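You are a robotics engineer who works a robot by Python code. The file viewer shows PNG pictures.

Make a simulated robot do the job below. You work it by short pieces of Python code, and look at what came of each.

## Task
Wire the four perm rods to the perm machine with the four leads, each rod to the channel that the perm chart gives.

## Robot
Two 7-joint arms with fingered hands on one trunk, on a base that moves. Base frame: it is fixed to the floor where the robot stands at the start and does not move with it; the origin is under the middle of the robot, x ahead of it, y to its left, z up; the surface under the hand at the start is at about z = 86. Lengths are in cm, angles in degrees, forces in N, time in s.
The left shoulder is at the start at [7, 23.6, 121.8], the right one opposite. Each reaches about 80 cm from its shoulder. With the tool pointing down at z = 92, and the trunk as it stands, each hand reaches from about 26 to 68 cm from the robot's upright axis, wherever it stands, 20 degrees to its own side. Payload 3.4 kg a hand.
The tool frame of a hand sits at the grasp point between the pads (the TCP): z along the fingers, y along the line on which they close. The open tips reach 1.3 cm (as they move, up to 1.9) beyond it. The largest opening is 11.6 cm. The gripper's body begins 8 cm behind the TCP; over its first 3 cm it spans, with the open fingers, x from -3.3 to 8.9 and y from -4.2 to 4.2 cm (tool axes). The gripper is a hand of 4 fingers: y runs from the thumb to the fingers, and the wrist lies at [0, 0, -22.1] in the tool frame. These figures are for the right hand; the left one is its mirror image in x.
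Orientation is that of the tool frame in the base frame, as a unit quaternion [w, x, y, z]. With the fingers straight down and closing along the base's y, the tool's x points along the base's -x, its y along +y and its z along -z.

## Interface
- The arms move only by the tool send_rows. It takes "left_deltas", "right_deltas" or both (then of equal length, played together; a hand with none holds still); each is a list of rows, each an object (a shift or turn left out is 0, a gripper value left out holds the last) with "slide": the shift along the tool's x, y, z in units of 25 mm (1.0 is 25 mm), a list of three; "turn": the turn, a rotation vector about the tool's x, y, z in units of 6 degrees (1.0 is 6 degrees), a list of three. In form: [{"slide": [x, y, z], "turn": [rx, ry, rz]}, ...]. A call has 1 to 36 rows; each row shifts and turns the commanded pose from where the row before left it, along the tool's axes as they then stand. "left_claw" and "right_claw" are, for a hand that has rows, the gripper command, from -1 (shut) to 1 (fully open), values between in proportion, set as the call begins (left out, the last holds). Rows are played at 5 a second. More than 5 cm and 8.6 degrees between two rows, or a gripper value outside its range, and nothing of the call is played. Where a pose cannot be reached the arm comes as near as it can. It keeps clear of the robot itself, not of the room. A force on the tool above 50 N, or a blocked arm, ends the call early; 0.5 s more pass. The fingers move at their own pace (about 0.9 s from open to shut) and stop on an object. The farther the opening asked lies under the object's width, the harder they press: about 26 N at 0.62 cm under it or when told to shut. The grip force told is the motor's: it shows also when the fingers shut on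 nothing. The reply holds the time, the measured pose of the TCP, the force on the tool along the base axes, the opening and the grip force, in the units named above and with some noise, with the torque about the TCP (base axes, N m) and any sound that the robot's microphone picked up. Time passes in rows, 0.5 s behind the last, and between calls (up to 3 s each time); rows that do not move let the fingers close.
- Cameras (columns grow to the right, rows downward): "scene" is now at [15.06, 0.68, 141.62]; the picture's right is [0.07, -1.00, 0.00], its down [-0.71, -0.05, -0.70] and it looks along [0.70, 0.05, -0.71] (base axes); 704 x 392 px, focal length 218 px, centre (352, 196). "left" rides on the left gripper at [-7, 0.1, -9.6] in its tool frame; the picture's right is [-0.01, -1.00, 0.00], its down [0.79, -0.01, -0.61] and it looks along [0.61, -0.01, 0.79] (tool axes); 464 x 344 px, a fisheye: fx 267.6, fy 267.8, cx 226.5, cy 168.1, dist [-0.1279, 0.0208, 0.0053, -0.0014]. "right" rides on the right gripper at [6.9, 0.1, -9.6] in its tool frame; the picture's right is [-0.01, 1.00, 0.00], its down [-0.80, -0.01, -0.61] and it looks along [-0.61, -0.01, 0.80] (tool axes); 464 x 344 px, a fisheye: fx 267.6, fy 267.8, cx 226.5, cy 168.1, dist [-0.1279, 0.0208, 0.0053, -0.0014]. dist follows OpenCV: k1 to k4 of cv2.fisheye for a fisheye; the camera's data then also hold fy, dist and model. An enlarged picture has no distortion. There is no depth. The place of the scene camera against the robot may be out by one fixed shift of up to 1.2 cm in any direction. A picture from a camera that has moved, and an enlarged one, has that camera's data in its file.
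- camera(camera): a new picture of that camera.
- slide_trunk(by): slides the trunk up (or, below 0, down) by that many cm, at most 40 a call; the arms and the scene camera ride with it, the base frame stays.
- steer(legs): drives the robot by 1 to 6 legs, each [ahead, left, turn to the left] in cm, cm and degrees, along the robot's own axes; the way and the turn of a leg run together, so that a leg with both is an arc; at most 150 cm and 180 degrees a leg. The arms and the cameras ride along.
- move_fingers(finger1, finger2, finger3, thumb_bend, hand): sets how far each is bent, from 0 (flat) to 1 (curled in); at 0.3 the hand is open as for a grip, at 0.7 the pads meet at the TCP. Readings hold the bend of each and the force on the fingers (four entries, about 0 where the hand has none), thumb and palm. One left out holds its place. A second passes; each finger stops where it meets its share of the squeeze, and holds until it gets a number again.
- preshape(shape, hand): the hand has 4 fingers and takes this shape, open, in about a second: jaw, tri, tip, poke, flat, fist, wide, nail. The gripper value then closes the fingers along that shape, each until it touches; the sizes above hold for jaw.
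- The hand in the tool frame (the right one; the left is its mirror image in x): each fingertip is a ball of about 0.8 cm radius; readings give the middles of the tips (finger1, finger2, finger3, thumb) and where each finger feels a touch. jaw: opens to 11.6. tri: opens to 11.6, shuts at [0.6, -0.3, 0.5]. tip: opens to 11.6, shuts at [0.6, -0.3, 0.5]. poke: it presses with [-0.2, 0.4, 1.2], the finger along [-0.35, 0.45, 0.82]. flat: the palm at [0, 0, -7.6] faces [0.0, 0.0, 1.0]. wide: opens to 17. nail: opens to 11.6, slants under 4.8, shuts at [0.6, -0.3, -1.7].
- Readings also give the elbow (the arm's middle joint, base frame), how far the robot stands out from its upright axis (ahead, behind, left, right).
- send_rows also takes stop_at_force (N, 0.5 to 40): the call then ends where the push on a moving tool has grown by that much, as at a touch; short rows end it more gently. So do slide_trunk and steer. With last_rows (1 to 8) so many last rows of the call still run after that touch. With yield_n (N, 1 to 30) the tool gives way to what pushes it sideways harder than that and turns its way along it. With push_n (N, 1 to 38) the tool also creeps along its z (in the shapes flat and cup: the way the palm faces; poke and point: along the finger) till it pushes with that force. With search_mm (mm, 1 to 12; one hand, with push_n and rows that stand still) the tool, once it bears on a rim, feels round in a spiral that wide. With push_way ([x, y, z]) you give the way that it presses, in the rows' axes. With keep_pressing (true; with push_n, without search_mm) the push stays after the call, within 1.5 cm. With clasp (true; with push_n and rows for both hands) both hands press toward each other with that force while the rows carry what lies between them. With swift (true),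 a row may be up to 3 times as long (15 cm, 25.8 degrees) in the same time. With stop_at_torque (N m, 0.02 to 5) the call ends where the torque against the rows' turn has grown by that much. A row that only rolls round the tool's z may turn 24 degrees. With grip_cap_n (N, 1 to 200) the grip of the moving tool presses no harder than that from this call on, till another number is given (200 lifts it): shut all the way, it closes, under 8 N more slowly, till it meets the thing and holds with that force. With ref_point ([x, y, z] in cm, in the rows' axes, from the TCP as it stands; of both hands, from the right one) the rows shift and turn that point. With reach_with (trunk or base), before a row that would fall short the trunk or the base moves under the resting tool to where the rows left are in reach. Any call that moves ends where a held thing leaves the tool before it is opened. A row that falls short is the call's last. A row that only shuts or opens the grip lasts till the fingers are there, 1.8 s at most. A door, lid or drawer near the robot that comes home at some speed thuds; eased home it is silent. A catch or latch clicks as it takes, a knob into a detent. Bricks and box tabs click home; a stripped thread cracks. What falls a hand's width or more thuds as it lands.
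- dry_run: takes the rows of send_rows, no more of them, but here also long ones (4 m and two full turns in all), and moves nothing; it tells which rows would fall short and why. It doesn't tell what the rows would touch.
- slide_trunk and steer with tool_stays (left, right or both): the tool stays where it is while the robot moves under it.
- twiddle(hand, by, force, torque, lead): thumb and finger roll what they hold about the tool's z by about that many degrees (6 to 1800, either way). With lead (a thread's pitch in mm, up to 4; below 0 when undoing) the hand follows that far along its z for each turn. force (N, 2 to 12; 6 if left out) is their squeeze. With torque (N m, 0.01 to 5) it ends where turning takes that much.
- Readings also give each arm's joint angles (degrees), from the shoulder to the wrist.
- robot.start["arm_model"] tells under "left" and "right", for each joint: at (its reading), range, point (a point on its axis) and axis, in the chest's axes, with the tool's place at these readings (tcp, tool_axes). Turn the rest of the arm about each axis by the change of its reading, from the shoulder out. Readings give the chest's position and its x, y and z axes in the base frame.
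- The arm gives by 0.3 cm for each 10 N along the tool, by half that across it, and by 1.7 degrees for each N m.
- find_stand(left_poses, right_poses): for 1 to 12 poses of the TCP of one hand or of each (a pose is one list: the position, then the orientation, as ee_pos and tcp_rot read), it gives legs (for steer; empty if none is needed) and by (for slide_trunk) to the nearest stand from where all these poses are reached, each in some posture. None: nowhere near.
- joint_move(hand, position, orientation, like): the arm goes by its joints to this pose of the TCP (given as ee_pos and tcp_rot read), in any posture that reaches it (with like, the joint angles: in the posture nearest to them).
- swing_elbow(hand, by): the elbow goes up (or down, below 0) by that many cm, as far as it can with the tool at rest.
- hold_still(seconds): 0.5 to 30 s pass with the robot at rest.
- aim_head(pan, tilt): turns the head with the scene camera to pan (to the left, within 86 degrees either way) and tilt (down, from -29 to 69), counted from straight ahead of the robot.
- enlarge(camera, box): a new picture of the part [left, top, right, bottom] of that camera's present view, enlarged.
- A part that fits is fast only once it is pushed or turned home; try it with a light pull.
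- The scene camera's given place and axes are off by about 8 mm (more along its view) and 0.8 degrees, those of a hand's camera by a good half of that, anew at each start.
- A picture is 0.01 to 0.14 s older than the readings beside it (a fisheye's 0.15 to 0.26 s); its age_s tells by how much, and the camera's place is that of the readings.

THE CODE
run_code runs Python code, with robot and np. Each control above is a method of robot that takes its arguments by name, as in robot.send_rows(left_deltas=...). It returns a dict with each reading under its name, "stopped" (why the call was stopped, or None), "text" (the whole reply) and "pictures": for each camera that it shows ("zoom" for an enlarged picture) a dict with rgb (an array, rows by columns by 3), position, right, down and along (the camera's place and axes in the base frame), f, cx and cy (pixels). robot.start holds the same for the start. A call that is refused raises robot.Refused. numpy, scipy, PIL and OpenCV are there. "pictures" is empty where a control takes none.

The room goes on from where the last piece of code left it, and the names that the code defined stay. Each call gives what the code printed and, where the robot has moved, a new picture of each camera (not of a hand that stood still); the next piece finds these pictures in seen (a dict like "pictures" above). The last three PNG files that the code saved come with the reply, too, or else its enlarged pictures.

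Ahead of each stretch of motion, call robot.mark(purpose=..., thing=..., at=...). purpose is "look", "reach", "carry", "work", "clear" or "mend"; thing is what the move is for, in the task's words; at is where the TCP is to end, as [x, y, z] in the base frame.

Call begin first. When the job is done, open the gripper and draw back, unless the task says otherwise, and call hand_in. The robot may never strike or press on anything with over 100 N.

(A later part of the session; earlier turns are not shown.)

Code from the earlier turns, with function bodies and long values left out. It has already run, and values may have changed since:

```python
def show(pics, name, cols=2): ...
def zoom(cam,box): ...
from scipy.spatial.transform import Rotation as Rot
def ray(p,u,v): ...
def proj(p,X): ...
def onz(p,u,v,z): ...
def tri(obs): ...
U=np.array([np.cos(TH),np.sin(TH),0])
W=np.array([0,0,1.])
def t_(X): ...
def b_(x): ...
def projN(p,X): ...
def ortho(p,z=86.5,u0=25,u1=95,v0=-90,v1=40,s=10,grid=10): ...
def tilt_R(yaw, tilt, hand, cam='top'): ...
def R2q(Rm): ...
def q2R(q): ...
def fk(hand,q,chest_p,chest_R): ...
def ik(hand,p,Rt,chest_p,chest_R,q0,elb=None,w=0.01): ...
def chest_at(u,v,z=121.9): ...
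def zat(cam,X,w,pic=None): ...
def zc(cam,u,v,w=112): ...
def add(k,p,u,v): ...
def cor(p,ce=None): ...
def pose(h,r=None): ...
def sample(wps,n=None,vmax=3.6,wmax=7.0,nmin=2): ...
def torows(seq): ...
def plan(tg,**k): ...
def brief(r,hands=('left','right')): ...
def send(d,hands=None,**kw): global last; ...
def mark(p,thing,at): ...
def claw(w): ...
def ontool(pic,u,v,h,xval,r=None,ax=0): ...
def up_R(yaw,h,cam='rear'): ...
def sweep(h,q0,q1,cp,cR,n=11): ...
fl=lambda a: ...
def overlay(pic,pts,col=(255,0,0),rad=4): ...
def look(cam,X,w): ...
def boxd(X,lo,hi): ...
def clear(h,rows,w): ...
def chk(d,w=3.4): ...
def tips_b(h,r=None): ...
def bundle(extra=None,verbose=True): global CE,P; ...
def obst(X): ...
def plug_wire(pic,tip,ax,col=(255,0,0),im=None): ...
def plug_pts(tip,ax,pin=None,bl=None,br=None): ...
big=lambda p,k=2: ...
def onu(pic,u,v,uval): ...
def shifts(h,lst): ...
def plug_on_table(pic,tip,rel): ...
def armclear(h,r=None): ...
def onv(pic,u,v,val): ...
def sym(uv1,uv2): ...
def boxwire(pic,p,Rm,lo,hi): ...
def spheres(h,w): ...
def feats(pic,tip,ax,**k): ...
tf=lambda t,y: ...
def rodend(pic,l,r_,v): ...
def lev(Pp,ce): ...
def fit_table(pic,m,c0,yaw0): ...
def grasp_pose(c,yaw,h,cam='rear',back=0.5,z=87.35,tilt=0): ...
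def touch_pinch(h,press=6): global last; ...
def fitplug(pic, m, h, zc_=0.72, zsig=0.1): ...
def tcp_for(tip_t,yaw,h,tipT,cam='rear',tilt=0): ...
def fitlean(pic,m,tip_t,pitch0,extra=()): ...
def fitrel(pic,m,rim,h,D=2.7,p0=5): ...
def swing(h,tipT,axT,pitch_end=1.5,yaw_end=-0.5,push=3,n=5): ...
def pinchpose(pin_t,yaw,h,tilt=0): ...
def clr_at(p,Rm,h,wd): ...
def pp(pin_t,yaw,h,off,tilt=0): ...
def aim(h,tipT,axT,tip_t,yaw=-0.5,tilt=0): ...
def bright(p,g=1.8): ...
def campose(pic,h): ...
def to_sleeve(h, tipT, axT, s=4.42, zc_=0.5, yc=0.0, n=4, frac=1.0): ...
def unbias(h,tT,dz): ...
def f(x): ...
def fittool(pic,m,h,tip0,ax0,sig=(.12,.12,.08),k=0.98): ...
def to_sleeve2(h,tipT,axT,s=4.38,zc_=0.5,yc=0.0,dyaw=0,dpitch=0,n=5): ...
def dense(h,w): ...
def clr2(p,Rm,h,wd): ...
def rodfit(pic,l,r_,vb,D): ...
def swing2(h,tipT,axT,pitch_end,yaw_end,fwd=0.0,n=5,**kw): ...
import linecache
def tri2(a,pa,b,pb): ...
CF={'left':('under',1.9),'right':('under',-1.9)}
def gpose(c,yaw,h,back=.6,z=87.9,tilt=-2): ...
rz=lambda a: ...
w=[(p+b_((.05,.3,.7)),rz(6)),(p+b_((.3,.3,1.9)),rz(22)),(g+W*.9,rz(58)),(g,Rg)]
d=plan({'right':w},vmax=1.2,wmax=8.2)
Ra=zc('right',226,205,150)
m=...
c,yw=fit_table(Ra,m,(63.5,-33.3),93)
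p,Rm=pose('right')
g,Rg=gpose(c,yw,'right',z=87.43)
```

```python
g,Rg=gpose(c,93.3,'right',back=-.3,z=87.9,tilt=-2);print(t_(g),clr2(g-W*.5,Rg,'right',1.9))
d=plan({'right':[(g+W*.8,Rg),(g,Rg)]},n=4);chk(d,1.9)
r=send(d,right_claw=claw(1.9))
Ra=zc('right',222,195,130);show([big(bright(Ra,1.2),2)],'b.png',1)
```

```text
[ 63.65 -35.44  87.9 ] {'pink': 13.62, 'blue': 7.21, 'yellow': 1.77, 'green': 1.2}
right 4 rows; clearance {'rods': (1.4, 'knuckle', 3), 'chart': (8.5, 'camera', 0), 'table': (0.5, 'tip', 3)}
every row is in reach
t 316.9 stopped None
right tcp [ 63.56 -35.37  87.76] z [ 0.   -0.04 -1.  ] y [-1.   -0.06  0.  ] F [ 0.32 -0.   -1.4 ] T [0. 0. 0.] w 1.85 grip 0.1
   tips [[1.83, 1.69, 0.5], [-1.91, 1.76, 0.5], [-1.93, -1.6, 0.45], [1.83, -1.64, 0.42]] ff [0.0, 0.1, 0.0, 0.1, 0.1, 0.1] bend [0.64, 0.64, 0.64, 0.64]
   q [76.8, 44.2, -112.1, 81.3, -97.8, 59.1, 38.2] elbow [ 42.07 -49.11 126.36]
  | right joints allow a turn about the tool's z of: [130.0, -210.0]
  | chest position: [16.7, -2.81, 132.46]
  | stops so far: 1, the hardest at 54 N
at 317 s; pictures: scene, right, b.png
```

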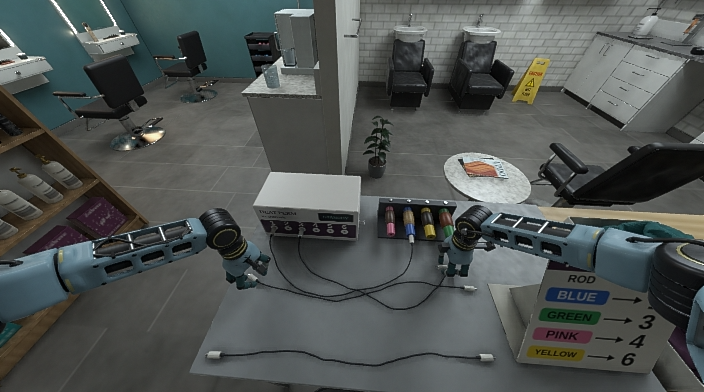

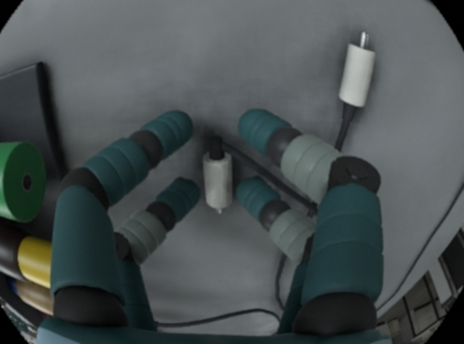

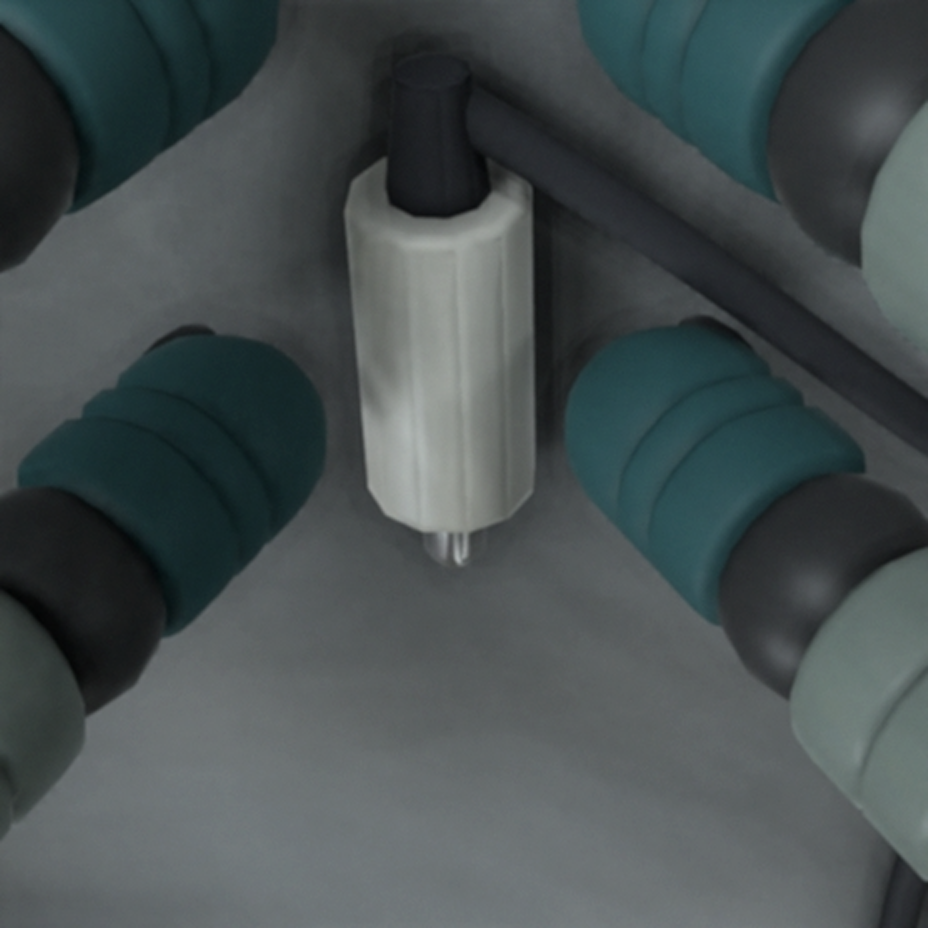

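```python
r=send({'right_deltas':shifts('right',[(0,0,-.11)]*7)},right_claw=claw(1.6),stop_at_force=3.5)
r=send({'right_deltas':[{}]*3},push_n=6)
R_tab=zc('right',222,195,130)
last=r=robot.move_fingers(finger2=0.725,finger3=0.725,hand='right');brief(r,['right'])
Ra=zc('right',222,195,130);show([big(bright(Ra,1.2),2)],'b.png',1)
```

```text
t 318.8 stopped stopped in row 7 (right hand): the force on the tool changed by as much as was asked; the commanded pose now lies on the row's line, as far along as the tool got
right tcp [ 63.57 -35.31  87.43] z [ 0.   -0.04 -1.  ] y [-1.   -0.06 -0.  ] F [ 0.62 -0.64  1.  ] T [0.01 0.01 0.  ] w 1.63 grip 0.0
   tips [[1.88, 1.59, 0.56], [-1.91, 1.56, 0.45], [-1.85, -1.69, 0.39], [1.93, -1.57, 0.49]] ff [0.1, 1.5, 0.1, 0.0, 0.1, 0.1] bend [0.65, 0.65, 0.65, 0.64]
   q [76.2, 43.8, -112.0, 80.4, -97.7, 58.6, 37.9] elbow [ 42.4  -48.63 126.38]
  | right_touch: [-, [-2.31, 1.78, 1.45], -, -]
  | right joints allow a turn about the tool's z of: [130.0, -210.0]
  | chest position: [16.67, -2.82, 132.46]
  | stops so far: 1, the hardest at 54 N
  | stopped in row 7 (right hand): the force on the tool changed by as much as was asked; the commanded pose now lies on the row's line, as far along as the tool got
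t 319.7 stopped None
right tcp [ 63.58 -35.3   87.41] z [ 0.   -0.04 -1.  ] y [-1.   -0.06 -0.  ] F [-0.52 -0.88  6.  ] T [0.12 0.07 0.  ] w 1.65 grip 0.0
   tips [[1.88, 1.59, 0.56], [-1.9, 1.62, 0.44], [-1.85, -1.69, 0.39], [1.93, -1.57, 0.49]] ff [0.0, 4.2, 2.5, 0.0, 0.0, 0.0] bend [0.65, 0.65, 0.65, 0.64]
   q [76.1, 43.6, -111.9, 80.1, -97.6, 58.5, 37.6] elbow [ 41.91 -48.8  126.07]
  | left_mean force: [0.1, -0.04, -0.06]
  | right_mean force: [-0.17, -0.88, 4.25]
  | right_touch: [-, [-2.31, 1.72, 1.46], [-2.32, -1.67, 1.4], -]
  | right joints allow a turn about the tool's z of: [130.0, -210.0]
  | chest position: [16.47, -2.76, 132.48]
  | stops so far: 1, the hardest at 54 N
t 321.1 stopped None
right tcp [ 63.77 -35.32  87.46] z [ 0.   -0.03 -1.  ] y [-1.   -0.06 -0.  ] F [ 0.55 -1.15  8.2 ] T [0.18 0.09 0.02] w 1.71 grip 7.5
   tips [[1.88, 1.59, 0.56], [-1.88, 1.34, 0.57], [-1.87, -1.19, 0.52], [1.93, -1.57, 0.49]] ff [0.0, 9.1, 5.7, 0.1, 0.0, 0.0] bend [0.65, 0.66, 0.67, 0.64]
   q [76.1, 43.7, -111.8, 80.2, -97.6, 58.5, 37.5] elbow [ 42.15 -49.15 126.31]
  | left_mean force: [0.1, -0.08, 0.01]
  | right_mean force: [0.19, -1.13, 8.06]
  | right_touch: [-, [-2.2, 1.2, 1.08], [-1.94, -0.96, 0.9], -]
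  | chest position: [16.46, -2.75, 132.48]
  | stops so far: 1, the hardest at 54 N
at 321 s; pictures: scene, right, b.png
```

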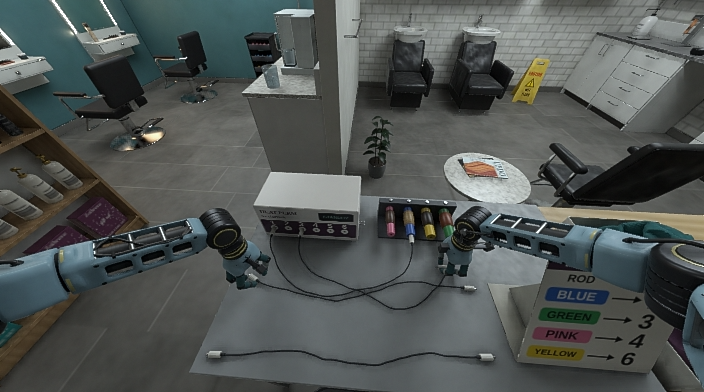

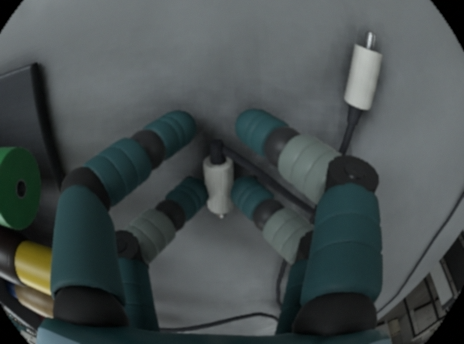

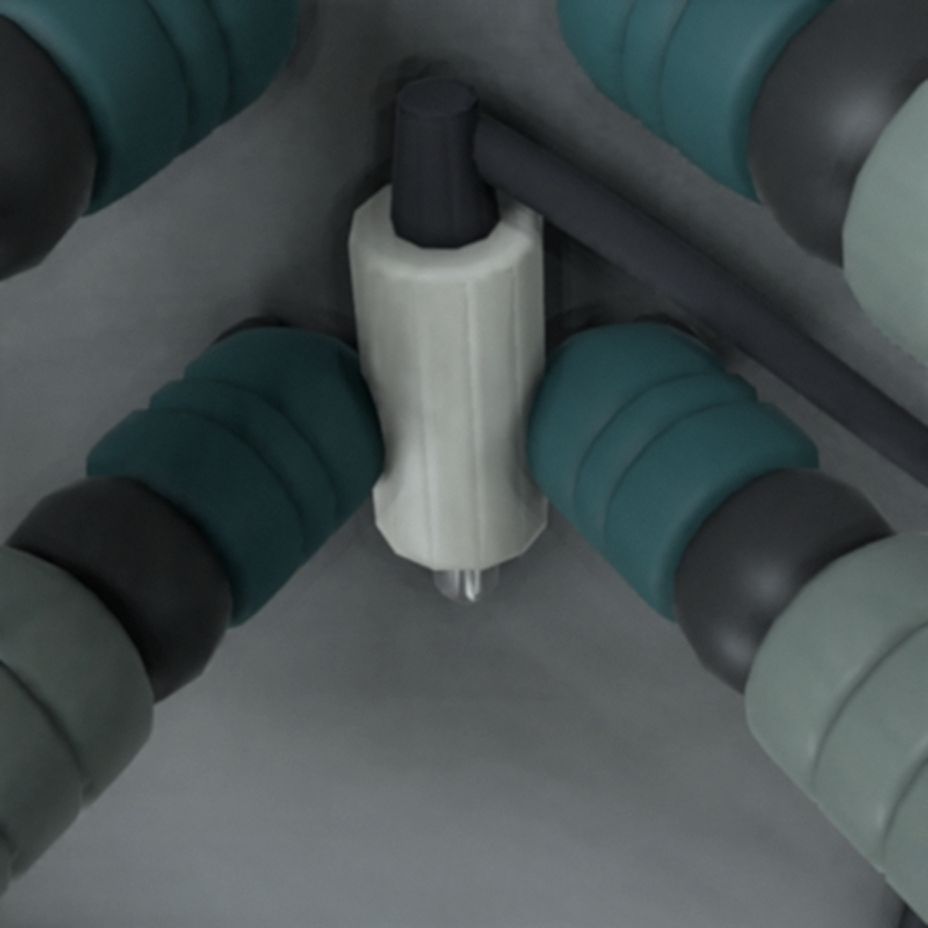

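```python
mark('carry','lead (rod plug) to the green rod',b_((65.5,-36.9,92)))
r=send({'right_deltas':shifts('right',[(0,0,.2),(0,0,.4),(0,0,.6),(0,0,.6)])})
Ra=zc('right',222,195,130);show([big(bright(Ra,1.2),2)],'b.png',1);show([big(bright(R_tab,1.2),2)],'a.png',1)
```

```text
t 322.3 stopped None
right tcp [ 63.72 -35.41  88.95] z [ 0.   -0.04 -1.  ] y [-1.   -0.06 -0.  ] F [ 0.49 -1.02 -0.1 ] T [ 0.01  0.03 -0.03] w 1.71 grip 1.8
   tips [[1.88, 1.59, 0.56], [-1.91, 1.42, 0.67], [-1.98, -1.21, 0.74], [1.93, -1.57, 0.49]] ff [0.0, 1.5, 1.5, 0.0, 0.1, 0.0] bend [0.65, 0.65, 0.66, 0.64]
   q [77.8, 45.3, -111.4, 82.8, -97.6, 60.3, 38.1] elbow [ 41.97 -49.33 126.75]
  | right_touch: [-, [-1.86, 0.81, 0.77], [-1.88, -0.61, 0.81], -]
  | right joints allow a turn about the tool's z of: [130.0, -210.0]
  | chest position: [16.65, -2.69, 132.46]
  | stops so far: 1, the hardest at 54 N
at 322 s; pictures: scene, right, b.png, a.png
```

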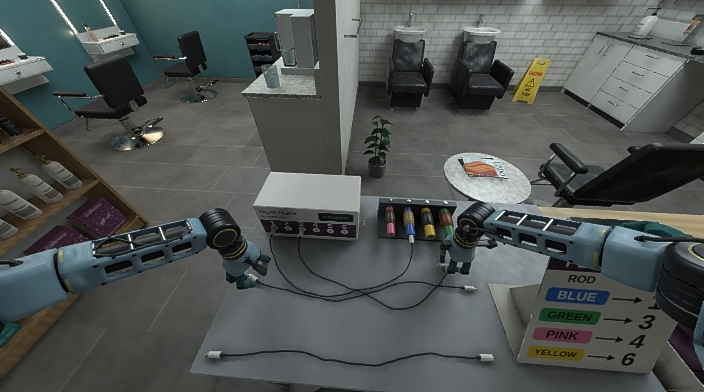

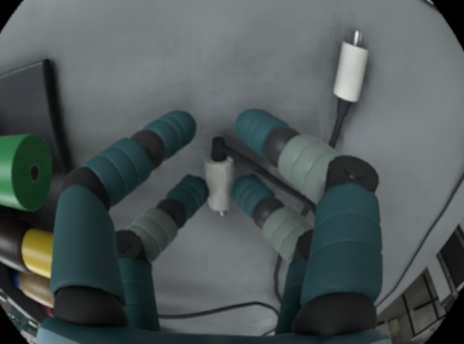

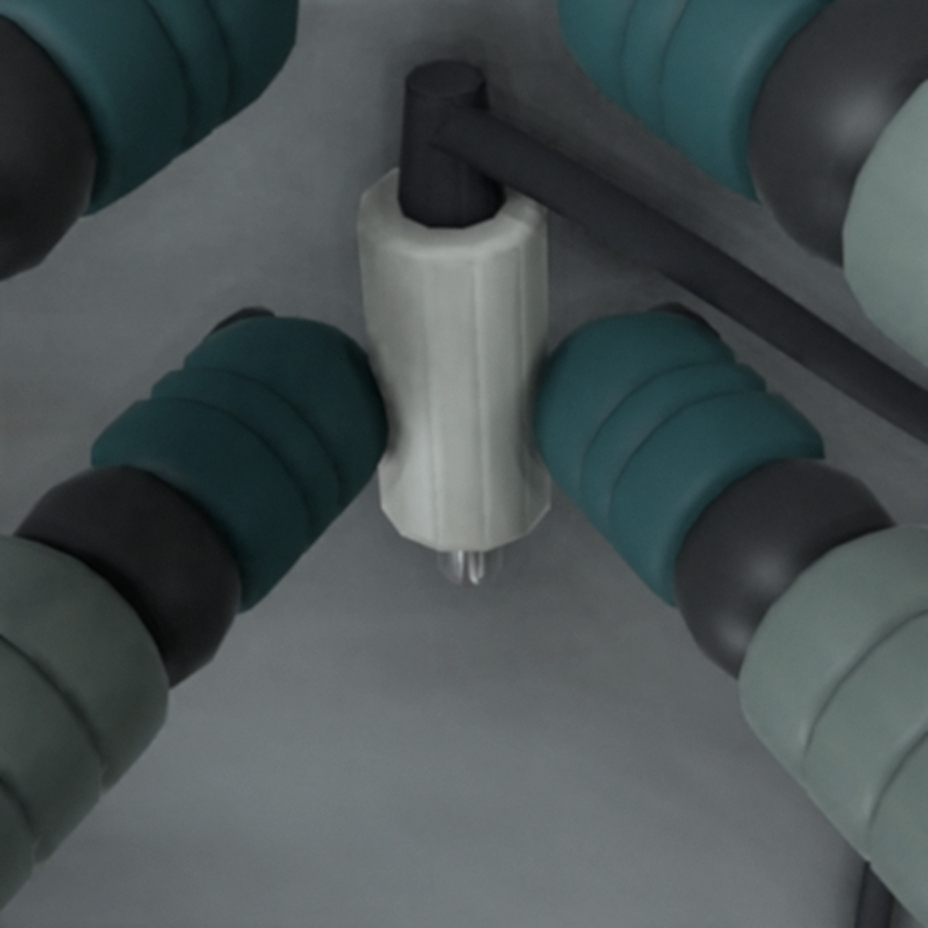

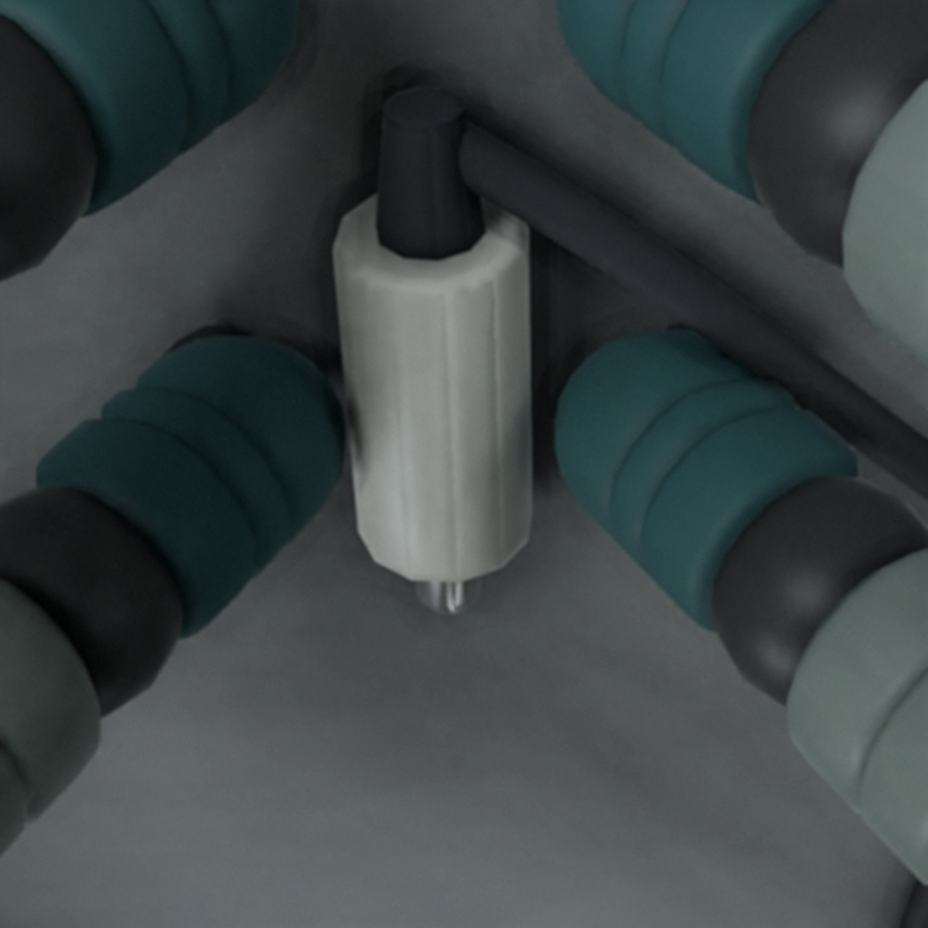

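```python
last=r=robot.move_fingers(finger2=0.74,finger3=0.74,hand='right');brief(r,['right'])
Ra=zc('right',222,195,130);show([big(bright(Ra,1.2),2)],'b.png',1)
```

```text
t 323.2 stopped None
right tcp [ 63.72 -35.41  88.94] z [-0.   -0.03 -1.  ] y [-1.   -0.06  0.  ] F [-0.28  0.1  -0.7 ] T [ 0.02  0.02 -0.06] w 1.71 grip 5.3
   tips [[1.88, 1.59, 0.56], [-1.96, 1.15, 0.57], [-1.91, -1.26, 0.64], [1.93, -1.57, 0.49]] ff [0.0, 5.2, 5.1, 0.0, 0.0, 0.0] bend [0.65, 0.67, 0.66, 0.64]
   q [77.8, 45.3, -111.4, 82.7, -97.5, 60.3, 38.0] elbow [ 41.97 -49.33 126.75]
  | left_mean force: [-0.02, 0.2, -0.05]
  | right_mean force: [-0.24, 0.12, 0.03]
  | right_touch: [-, [-1.93, 0.67, 0.79], [-1.93, -0.72, 0.83], -]
  | chest position: [16.66, -2.7, 132.46]
  | stops so far: 1, the hardest at 54 N
at 323 s; pictures: scene, b.png
```

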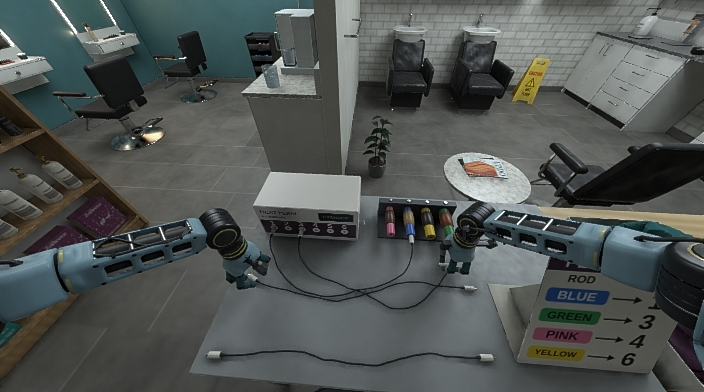

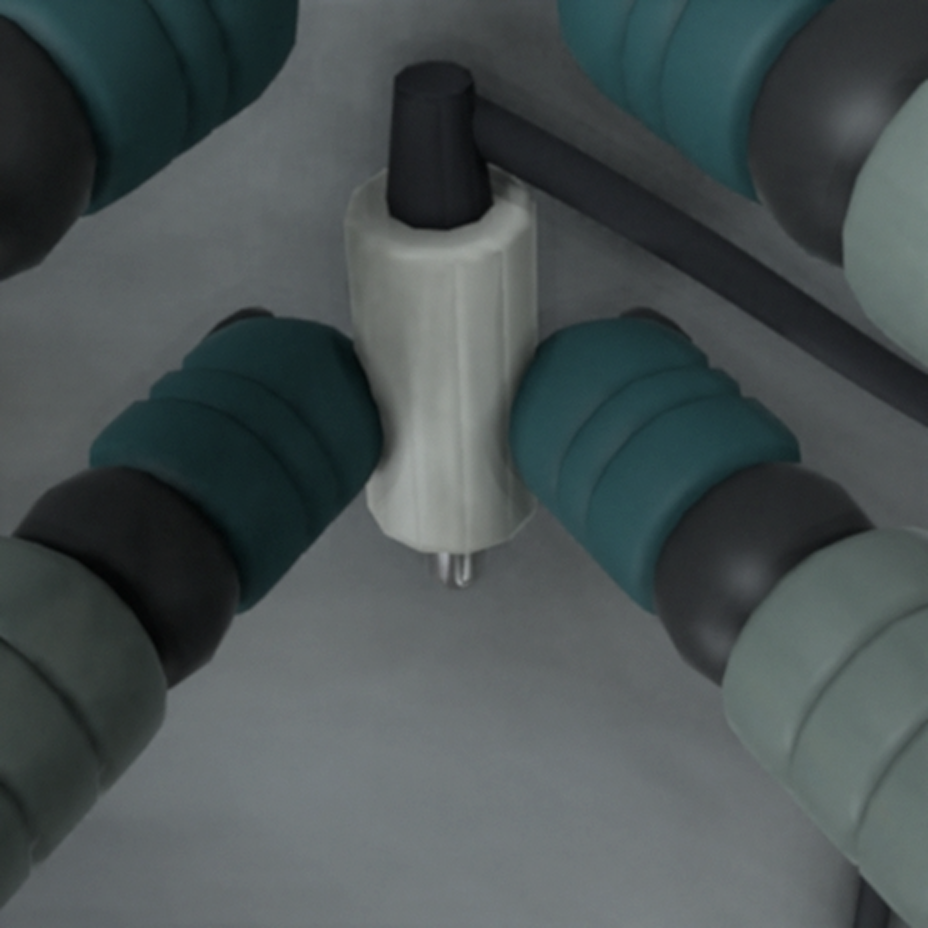

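```python
m0=dict(pin_v=613/2,pin_u=448/2,front_v=581/2,front_l=358/2,front_r=533/2,back_l=333/2,back_r=529/2,rel_v=86/2,rel_u=423/2)
t0,a0=fittool(R_tab,m0,'right',np.array([-3.9,0,.6]),np.array([-1,0.01,0]),sig=(1,1,1))
m=dict(pin_v=587/2,pin_u=454/2,front_v=552/2,front_l=366/2,front_r=538/2,back_l=344/2,back_r=538/2,rel_v=61/2,rel_u=433/2)
tR,aR=fittool(Ra,m,'right',np.array([-3.9,0,.9]),np.array([-1,0.01,0]),sig=(1,1,1))
```

```text
tipT [-3.78 -0.04  0.48] axT [-1.    0.01 -0.08] world pitch 2.8 yaw 93.7 res [-0.5  0.3  0.8  0.3 -0.5  0.2 -0.6 -0.3  0.3  0.1 -0.  -0.1]
  tip [ 63.56 -31.52  86.79] sleeve in tool [ 0.51 -0.06  0.83] sleeve [ 63.84 -35.81  86.58]
tipT [-3.76  0.04  0.72] axT [-1.    0.   -0.09] world pitch 3.5 yaw 93.5 res [-0.5  0.3  0.9  0.2 -0.3  0.3 -1.1 -0.3  0.6  0.1  0.  -0.2]
  tip [ 63.48 -31.8   88.1 ] sleeve in tool [0.52 0.03 1.12] sleeve [ 63.74 -36.09  87.84]
at 323 s; pictures: fit.png
```

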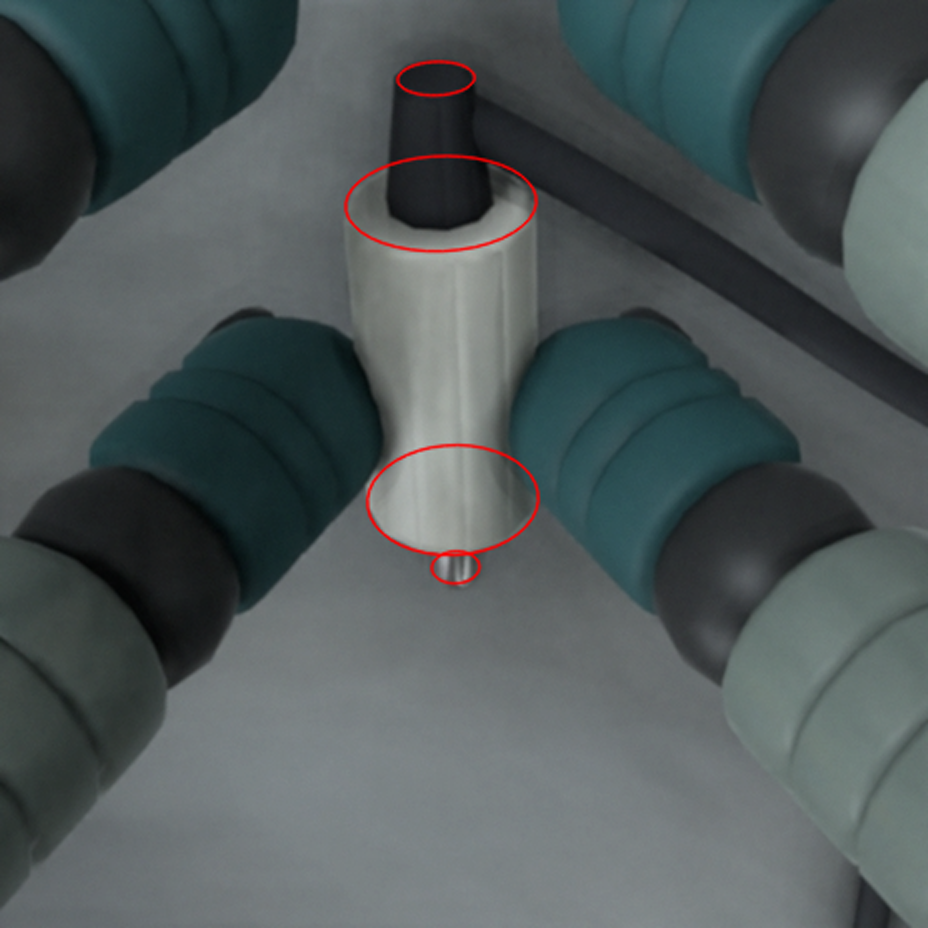

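```python
def aim2(h,tipT,axT,tip_t,yaw=-0.5,tilt=0):
    cam=CF[h][0];Rm=tilt_R(yaw,tilt,h,cam);A=t_(Rm@axT);Rm=tilt_R(2*yaw-np.degrees(np.arctan2(A[1],A[0])),tilt,h,cam)
    return b_(tip_t)-Rm@tipT,Rm
tR=np.array([-3.78,.04,.81]);aR=np.array([-1,0,-.04]);aR/=np.linalg.norm(aR)
e=aim2('right',tR,aR,(70.35,-36.92,91.45),tilt=-2)
wr=[(b_((63.5,-35.7,90.5)),tilt_R(78,-2,'right','under')),(b_((63.7,-36.3,92.0)),tilt_R(42,-2,'right','under')),(b_((65.2,-36.85,92.4)),tilt_R(10,-2,'right','under')),e]
d=plan({'right':wr},vmax=1.3,wmax=7.3);chk(d,1.6)
print([min(clr2(a,b,'right',1.6).values()) for a,b in sample([pose('right')]+wr,n=16)],t_(e[0]),max(np.linalg.norm(x.get('turn',[0]))*6 for x in d['right_deltas']))
```

```text
right 17 rows; clearance {'rods': (1.4, 'knuckle', 0), 'chart': (7.5, 'camera', 8), 'table': (1.8, 'tip', 0)}
every row is in reach
[1.15, 1.23, 1.48, 1.58, 1.45, 1.46, 1.62, 1.91, 2.3, 2.7, 3.02, 3.25, 3.35, 3.25, 2.93, 2.38, 2.14] [ 66.6  -36.93  92.39] 6.259126784589206
at 323 s; pictures: scene
```

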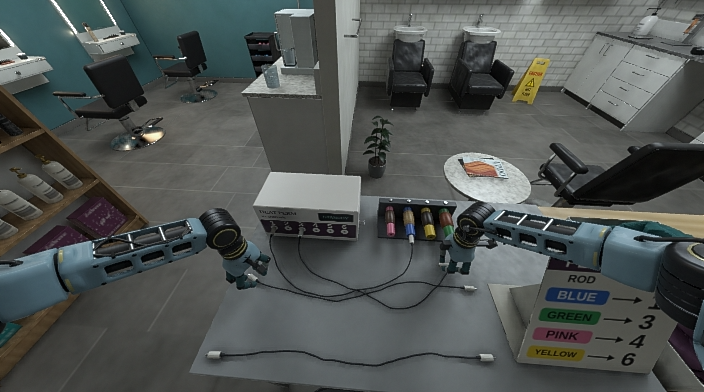

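```python
d=plan({'right':wr},vmax=1.3,wmax=7.3,n=15)
mark('carry','lead (rod plug) to the green rod',e[0])
r=send(d);armclear('right')
Ra=zc('right',222,205,150);show([big(bright(Ra,1.3),2)],'b.png',1)
```

```text
t 326.7 stopped None
right tcp [ 66.53 -36.9   92.4 ] z [-0.04 -0.01 -1.  ] y [ 0.02  1.   -0.01] F [-0.48 -0.15 -0.7 ] T [0.01 0.02 0.01] w 1.7 grip 4.8
   tips [[1.88, 1.59, 0.56], [-1.96, 1.15, 0.57], [-1.91, -1.26, 0.64], [1.93, -1.57, 0.49]] ff [0.0, 5.1, 5.1, 0.0, 0.1, 0.0] bend [0.65, 0.67, 0.66, 0.64]
   q [79.0, 44.6, -105.9, 75.3, -91.1, 67.1, 122.8] elbow [ 42.37 -48.85 127.7 ]
  | right_touch: [-, [-1.9, 0.7, 0.75], [-1.95, -0.74, 0.8], -]
  | right joints allow a turn about the tool's z of: [50.0, -290.0]
  | chest position: [16.69, -2.78, 132.27]
  | stops so far: 1, the hardest at 54 N
forearm axis to chart 9.1
at 327 s; pictures: scene, right, b.png
```

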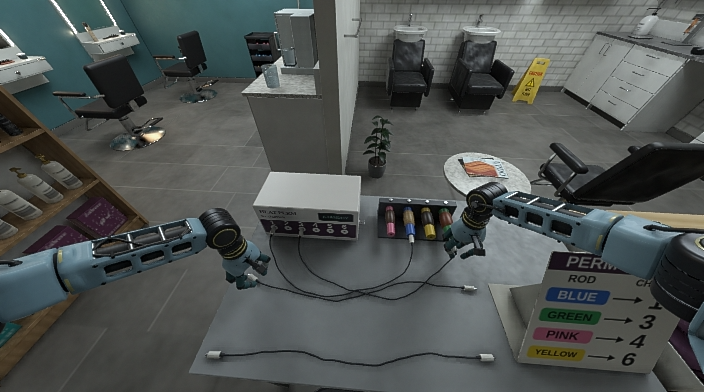

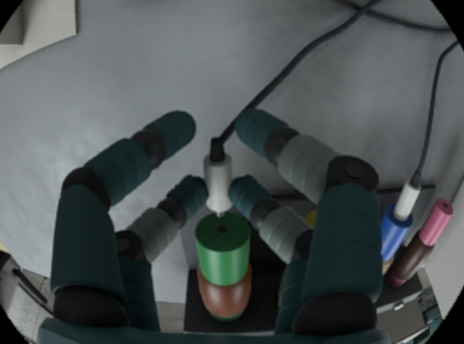

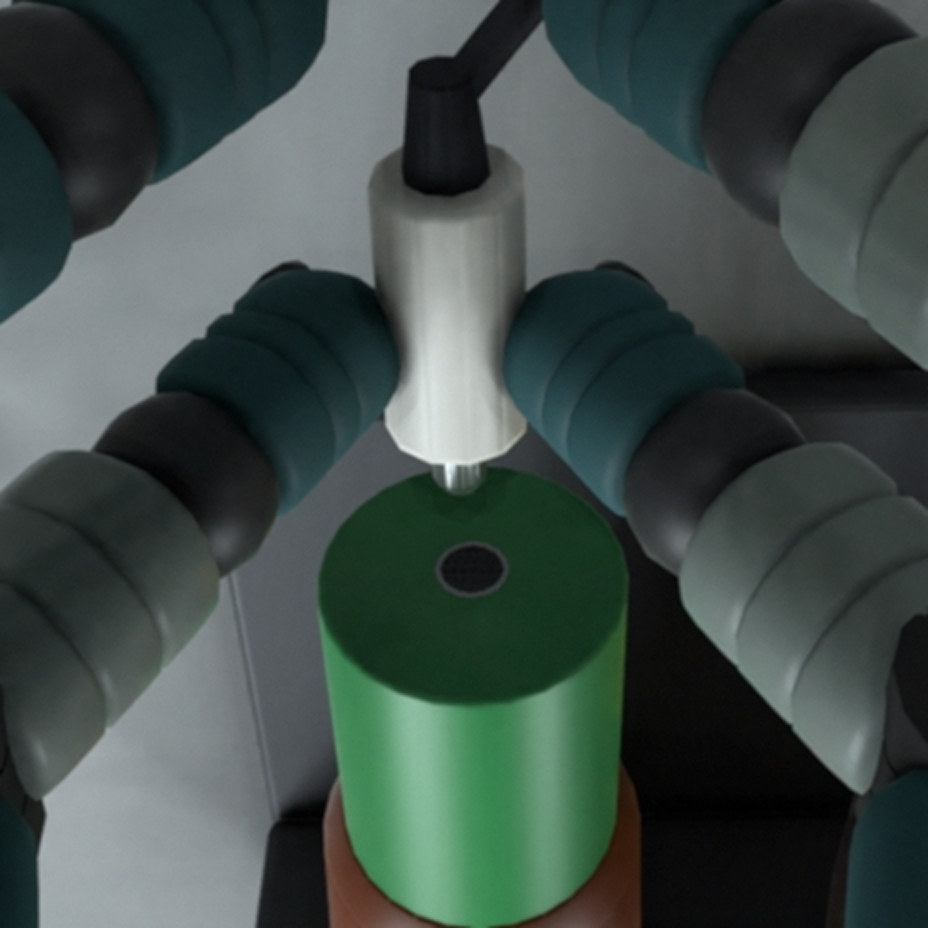

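```python
F=rodfit(Ra,318/2,629/2,704/2,3.25)
print('hole by ray',onu(Ra,471/2,569/2,F[0]))
m=dict(pin_v=496/2,pin_u=459/2,front_v=465/2,front_l=384/2,front_r=528/2,back_l=368/2,back_r=524/2,rel_v=57/2,rel_u=440/2)
t1,a1=fittool(Ra,m,'right',np.array([-3.76,.04,.72]),np.array([-1,0.01,-.09]),sig=(1,1,1))
t2,a2=fittool(Ra,m,'right',np.array([-3.76,.04,.72]),np.array([-1,0.01,-.09]),sig=(.1,.1,.05))
pc,Rm=campose(Ra,'right');print('hole in tool',Rm.T@(b_(F)-pc),t_(pc))
```

```text
face [ 71.56 -36.85  91.52]
hole by ray [ 71.56 -36.87  91.47]
tipT [-3.87  0.07  0.74] axT [-0.99  0.01 -0.13] world pitch 5.2 yaw -0.6 res [-0.2 -0.1  0.4  0.8 -0.6 -0.2 -0.2 -0.2  0.3 -0.1  0.   0. ]
  tip [ 70.4  -36.95  91.48] sleeve in tool [0.39 0.04 1.29] sleeve [ 66.12 -36.91  91.09]
tipT [-3.84  0.07  0.71] axT [-0.99  0.01 -0.12] world pitch 4.6 yaw -0.6 res [-0.4 -0.1  0.6  0.7 -0.5 -0.4 -0.  -0.4  0.3 -0.8  0.3 -0.2]
  tip [ 70.36 -36.95  91.51] sleeve in tool [0.43 0.04 1.22] sleeve [ 66.08 -36.91  91.16]
hole in tool [-5.03  0.19  0.65] [ 66.55 -36.94  92.37]
at 327 s; pictures: fit.png
```

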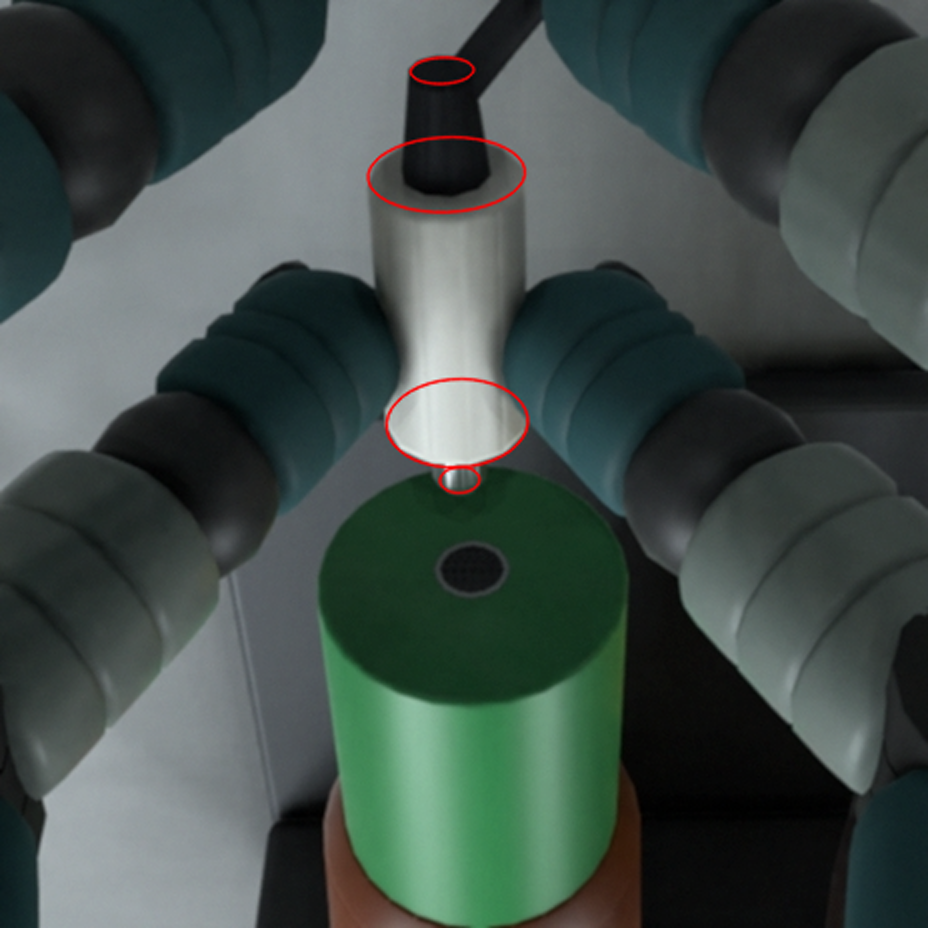

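```python
mark('work','lead into the green rod',pose('right')[0]+b_((1.7,.08,.04)))
r=send({'right_deltas':shifts('right',[(.25,.04,.02),(.3,.05,.03),(.25,0,0),(.15,0,0)]+[(.09,0,0)]*11)},stop_at_force=2.3)
Ra=zc('right',222,205,150);show([big(bright(Ra,1.3),2)],'b.png',1)
```

```text
t 329.4 stopped stopped in row 11 (right hand): the force on the tool changed by as much as was asked; the commanded pose now lies on the row's line, as far along as the tool got
right tcp [ 67.94 -36.88  92.52] z [-0.03 -0.01 -1.  ] y [ 0.02  1.   -0.01] F [-0.09  0.03 -0.2 ] T [ 0.03  0.01 -0.03] w 1.7 grip 4.8
   tips [[1.88, 1.59, 0.56], [-1.96, 1.15, 0.57], [-1.91, -1.26, 0.64], [1.93, -1.57, 0.49]] ff [0.0, 5.3, 5.1, 0.1, 0.0, 0.1] bend [0.65, 0.67, 0.67, 0.64]
   q [78.6, 42.0, -105.2, 70.8, -90.1, 67.5, 120.6] elbow [ 42.9  -48.   127.04]
  | right_touch: [-, [-1.9, 0.72, 0.78], [-1.96, -0.73, 0.86], -]
  | right joints allow a turn about the tool's z of: [50.0, -290.0]
  | chest position: [16.69, -2.78, 132.27]
  | stops so far: 1, the hardest at 54 N
  | stopped in row 11 (right hand): the force on the tool changed by as much as was asked; the commanded pose now lies on the row's line, as far along as the tool got
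at 329 s; pictures: scene, right, b.png
```

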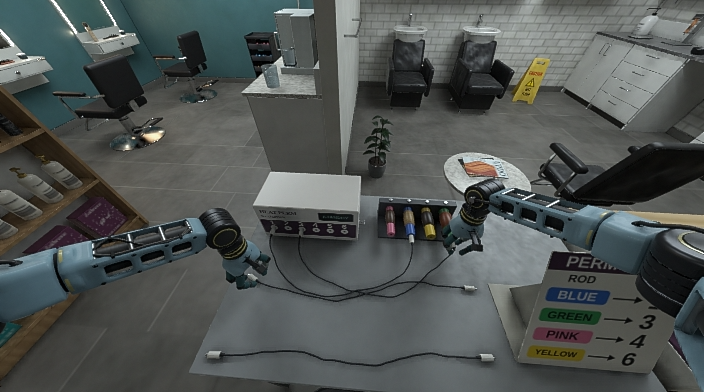

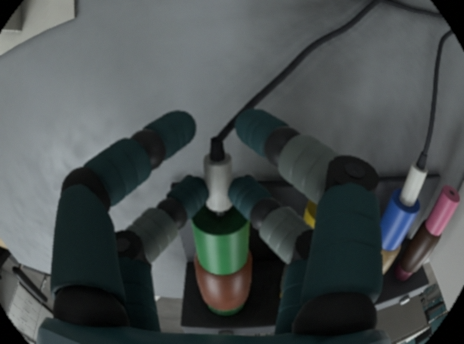

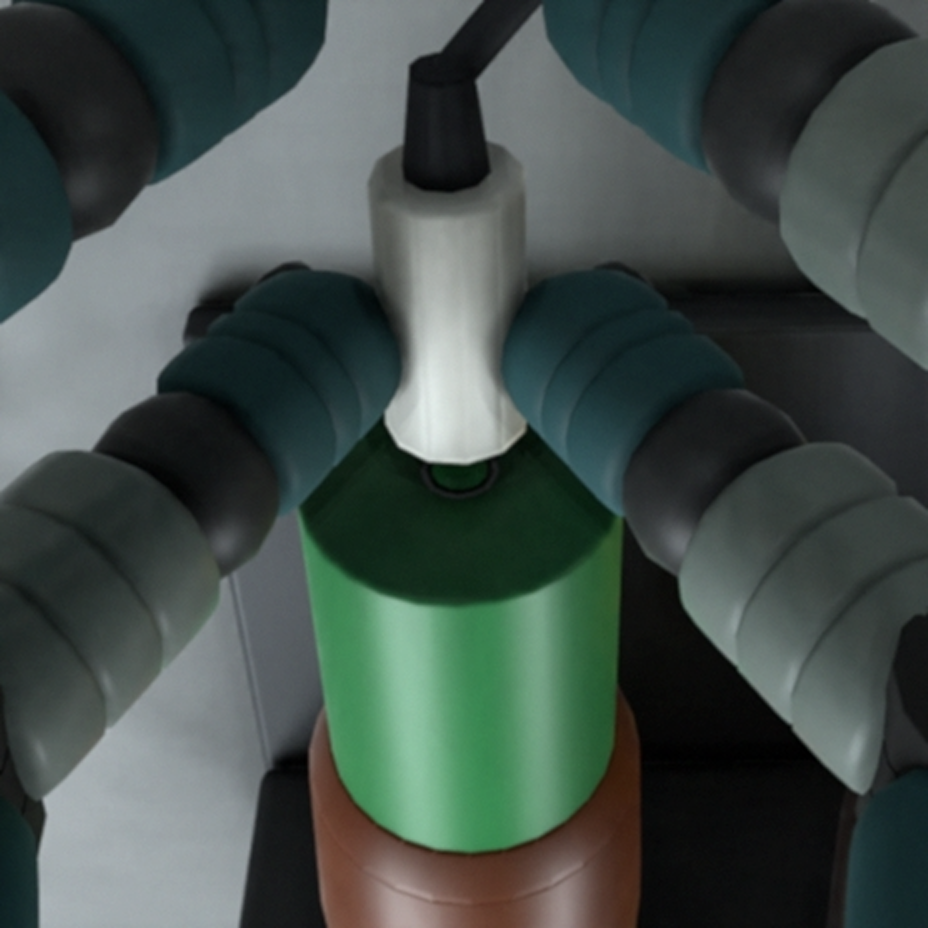

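```python
F=rodfit(Ra,300/2,624/2,605/2,3.25)
print('hole by ray',onu(Ra,459/2,474/2,F[0]))
m=dict(front_v=464/2,front_l=384/2,front_r=528/2,back_l=368/2,back_r=524/2,rel_v=54/2,rel_u=440/2)
t2,a2=fittool(Ra,m,'right',np.array([-3.84,.07,.71]),np.array([-1,0.01,-.09]),sig=(.1,.1,.05))
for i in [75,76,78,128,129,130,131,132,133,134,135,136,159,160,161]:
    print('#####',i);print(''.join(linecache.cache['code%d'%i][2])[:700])
```

```text
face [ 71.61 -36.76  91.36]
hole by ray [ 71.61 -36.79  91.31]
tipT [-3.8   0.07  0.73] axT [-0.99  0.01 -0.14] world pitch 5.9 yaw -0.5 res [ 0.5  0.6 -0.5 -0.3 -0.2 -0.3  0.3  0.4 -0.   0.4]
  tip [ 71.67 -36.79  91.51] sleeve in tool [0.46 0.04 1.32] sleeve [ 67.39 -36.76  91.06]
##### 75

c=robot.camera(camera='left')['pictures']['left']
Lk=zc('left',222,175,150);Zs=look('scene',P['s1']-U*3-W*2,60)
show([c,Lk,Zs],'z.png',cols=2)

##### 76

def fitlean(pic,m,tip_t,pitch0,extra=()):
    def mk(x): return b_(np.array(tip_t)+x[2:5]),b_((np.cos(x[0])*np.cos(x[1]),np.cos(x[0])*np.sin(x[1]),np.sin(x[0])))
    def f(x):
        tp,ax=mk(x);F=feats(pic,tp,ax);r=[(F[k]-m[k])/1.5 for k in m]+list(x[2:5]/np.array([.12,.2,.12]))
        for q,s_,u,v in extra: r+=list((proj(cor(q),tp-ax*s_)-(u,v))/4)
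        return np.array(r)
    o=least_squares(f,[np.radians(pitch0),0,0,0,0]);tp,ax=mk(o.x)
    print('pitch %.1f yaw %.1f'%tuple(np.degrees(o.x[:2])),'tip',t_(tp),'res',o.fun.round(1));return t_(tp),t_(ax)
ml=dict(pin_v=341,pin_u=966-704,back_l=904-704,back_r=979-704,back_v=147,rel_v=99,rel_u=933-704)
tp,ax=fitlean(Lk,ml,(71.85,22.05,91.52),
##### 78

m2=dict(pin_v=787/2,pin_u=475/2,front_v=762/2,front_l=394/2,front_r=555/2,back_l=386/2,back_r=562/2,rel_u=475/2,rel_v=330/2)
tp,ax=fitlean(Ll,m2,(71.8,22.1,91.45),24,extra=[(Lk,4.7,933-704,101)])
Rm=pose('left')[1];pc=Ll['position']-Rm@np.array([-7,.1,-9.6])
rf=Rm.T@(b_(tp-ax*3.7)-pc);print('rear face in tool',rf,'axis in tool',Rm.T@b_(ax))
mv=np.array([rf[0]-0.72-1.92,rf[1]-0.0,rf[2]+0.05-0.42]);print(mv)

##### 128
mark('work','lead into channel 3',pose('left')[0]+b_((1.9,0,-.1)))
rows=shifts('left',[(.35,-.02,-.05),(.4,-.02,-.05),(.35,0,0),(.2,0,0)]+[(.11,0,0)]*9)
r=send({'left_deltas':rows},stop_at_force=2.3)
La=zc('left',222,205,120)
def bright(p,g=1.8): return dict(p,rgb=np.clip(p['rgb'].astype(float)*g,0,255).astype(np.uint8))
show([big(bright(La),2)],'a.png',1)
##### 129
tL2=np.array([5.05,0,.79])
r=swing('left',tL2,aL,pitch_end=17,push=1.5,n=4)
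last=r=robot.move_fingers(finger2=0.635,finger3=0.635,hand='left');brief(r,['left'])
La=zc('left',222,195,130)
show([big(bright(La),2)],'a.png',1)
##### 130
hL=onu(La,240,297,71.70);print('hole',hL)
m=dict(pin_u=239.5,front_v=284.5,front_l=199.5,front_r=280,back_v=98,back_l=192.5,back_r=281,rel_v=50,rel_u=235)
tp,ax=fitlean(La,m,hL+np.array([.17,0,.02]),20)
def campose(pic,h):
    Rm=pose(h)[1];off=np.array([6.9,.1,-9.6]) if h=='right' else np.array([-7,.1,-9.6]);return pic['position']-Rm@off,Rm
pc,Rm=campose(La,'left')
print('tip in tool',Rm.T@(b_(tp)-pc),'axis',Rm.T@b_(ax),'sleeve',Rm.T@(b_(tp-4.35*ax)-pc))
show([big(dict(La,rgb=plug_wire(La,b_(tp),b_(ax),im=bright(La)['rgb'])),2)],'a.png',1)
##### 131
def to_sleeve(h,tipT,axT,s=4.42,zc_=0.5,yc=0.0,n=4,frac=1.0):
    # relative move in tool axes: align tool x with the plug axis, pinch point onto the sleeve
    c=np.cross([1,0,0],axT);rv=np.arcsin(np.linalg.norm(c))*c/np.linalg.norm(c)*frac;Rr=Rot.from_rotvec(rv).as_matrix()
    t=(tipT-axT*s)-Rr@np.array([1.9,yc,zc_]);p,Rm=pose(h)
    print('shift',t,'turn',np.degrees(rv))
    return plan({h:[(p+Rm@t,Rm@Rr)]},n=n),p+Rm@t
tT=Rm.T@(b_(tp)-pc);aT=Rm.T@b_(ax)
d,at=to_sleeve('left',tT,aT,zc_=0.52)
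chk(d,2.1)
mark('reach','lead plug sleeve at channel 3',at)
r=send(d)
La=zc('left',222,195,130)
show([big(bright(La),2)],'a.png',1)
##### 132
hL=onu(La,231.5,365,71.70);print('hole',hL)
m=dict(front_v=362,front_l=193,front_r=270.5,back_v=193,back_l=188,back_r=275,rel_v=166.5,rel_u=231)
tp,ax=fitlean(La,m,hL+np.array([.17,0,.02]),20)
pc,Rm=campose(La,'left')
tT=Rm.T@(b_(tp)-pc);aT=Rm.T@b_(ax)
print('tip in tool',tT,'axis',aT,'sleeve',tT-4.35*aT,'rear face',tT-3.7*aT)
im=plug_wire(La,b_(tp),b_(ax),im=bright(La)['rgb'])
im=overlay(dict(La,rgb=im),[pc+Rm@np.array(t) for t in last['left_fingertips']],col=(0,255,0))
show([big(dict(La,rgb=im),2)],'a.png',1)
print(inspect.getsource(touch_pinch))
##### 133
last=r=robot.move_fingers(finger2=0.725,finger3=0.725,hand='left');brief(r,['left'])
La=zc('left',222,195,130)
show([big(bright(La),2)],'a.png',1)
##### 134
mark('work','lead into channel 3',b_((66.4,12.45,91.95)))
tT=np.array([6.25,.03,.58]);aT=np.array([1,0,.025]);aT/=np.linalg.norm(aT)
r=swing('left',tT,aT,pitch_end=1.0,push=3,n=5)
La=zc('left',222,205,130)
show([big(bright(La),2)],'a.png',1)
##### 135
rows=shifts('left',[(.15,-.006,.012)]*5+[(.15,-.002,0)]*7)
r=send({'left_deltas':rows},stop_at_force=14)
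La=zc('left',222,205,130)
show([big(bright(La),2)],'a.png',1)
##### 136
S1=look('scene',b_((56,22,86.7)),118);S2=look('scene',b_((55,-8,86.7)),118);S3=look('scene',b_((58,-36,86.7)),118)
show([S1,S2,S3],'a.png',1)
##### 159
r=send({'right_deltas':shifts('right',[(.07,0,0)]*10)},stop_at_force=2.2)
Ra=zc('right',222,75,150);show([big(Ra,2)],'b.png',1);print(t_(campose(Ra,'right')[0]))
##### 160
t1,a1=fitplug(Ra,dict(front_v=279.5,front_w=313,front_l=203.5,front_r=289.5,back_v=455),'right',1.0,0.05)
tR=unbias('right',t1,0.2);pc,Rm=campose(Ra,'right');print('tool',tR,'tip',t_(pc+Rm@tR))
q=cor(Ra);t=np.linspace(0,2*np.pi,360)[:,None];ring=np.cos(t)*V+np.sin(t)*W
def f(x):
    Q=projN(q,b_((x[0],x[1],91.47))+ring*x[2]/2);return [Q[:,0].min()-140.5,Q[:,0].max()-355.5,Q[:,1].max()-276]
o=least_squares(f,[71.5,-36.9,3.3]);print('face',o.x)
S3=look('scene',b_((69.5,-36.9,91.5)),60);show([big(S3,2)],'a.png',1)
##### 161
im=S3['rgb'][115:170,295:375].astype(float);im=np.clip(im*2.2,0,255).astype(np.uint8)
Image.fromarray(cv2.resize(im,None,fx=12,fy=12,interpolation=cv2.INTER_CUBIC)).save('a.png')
at 329 s; pictures: fit.png
```

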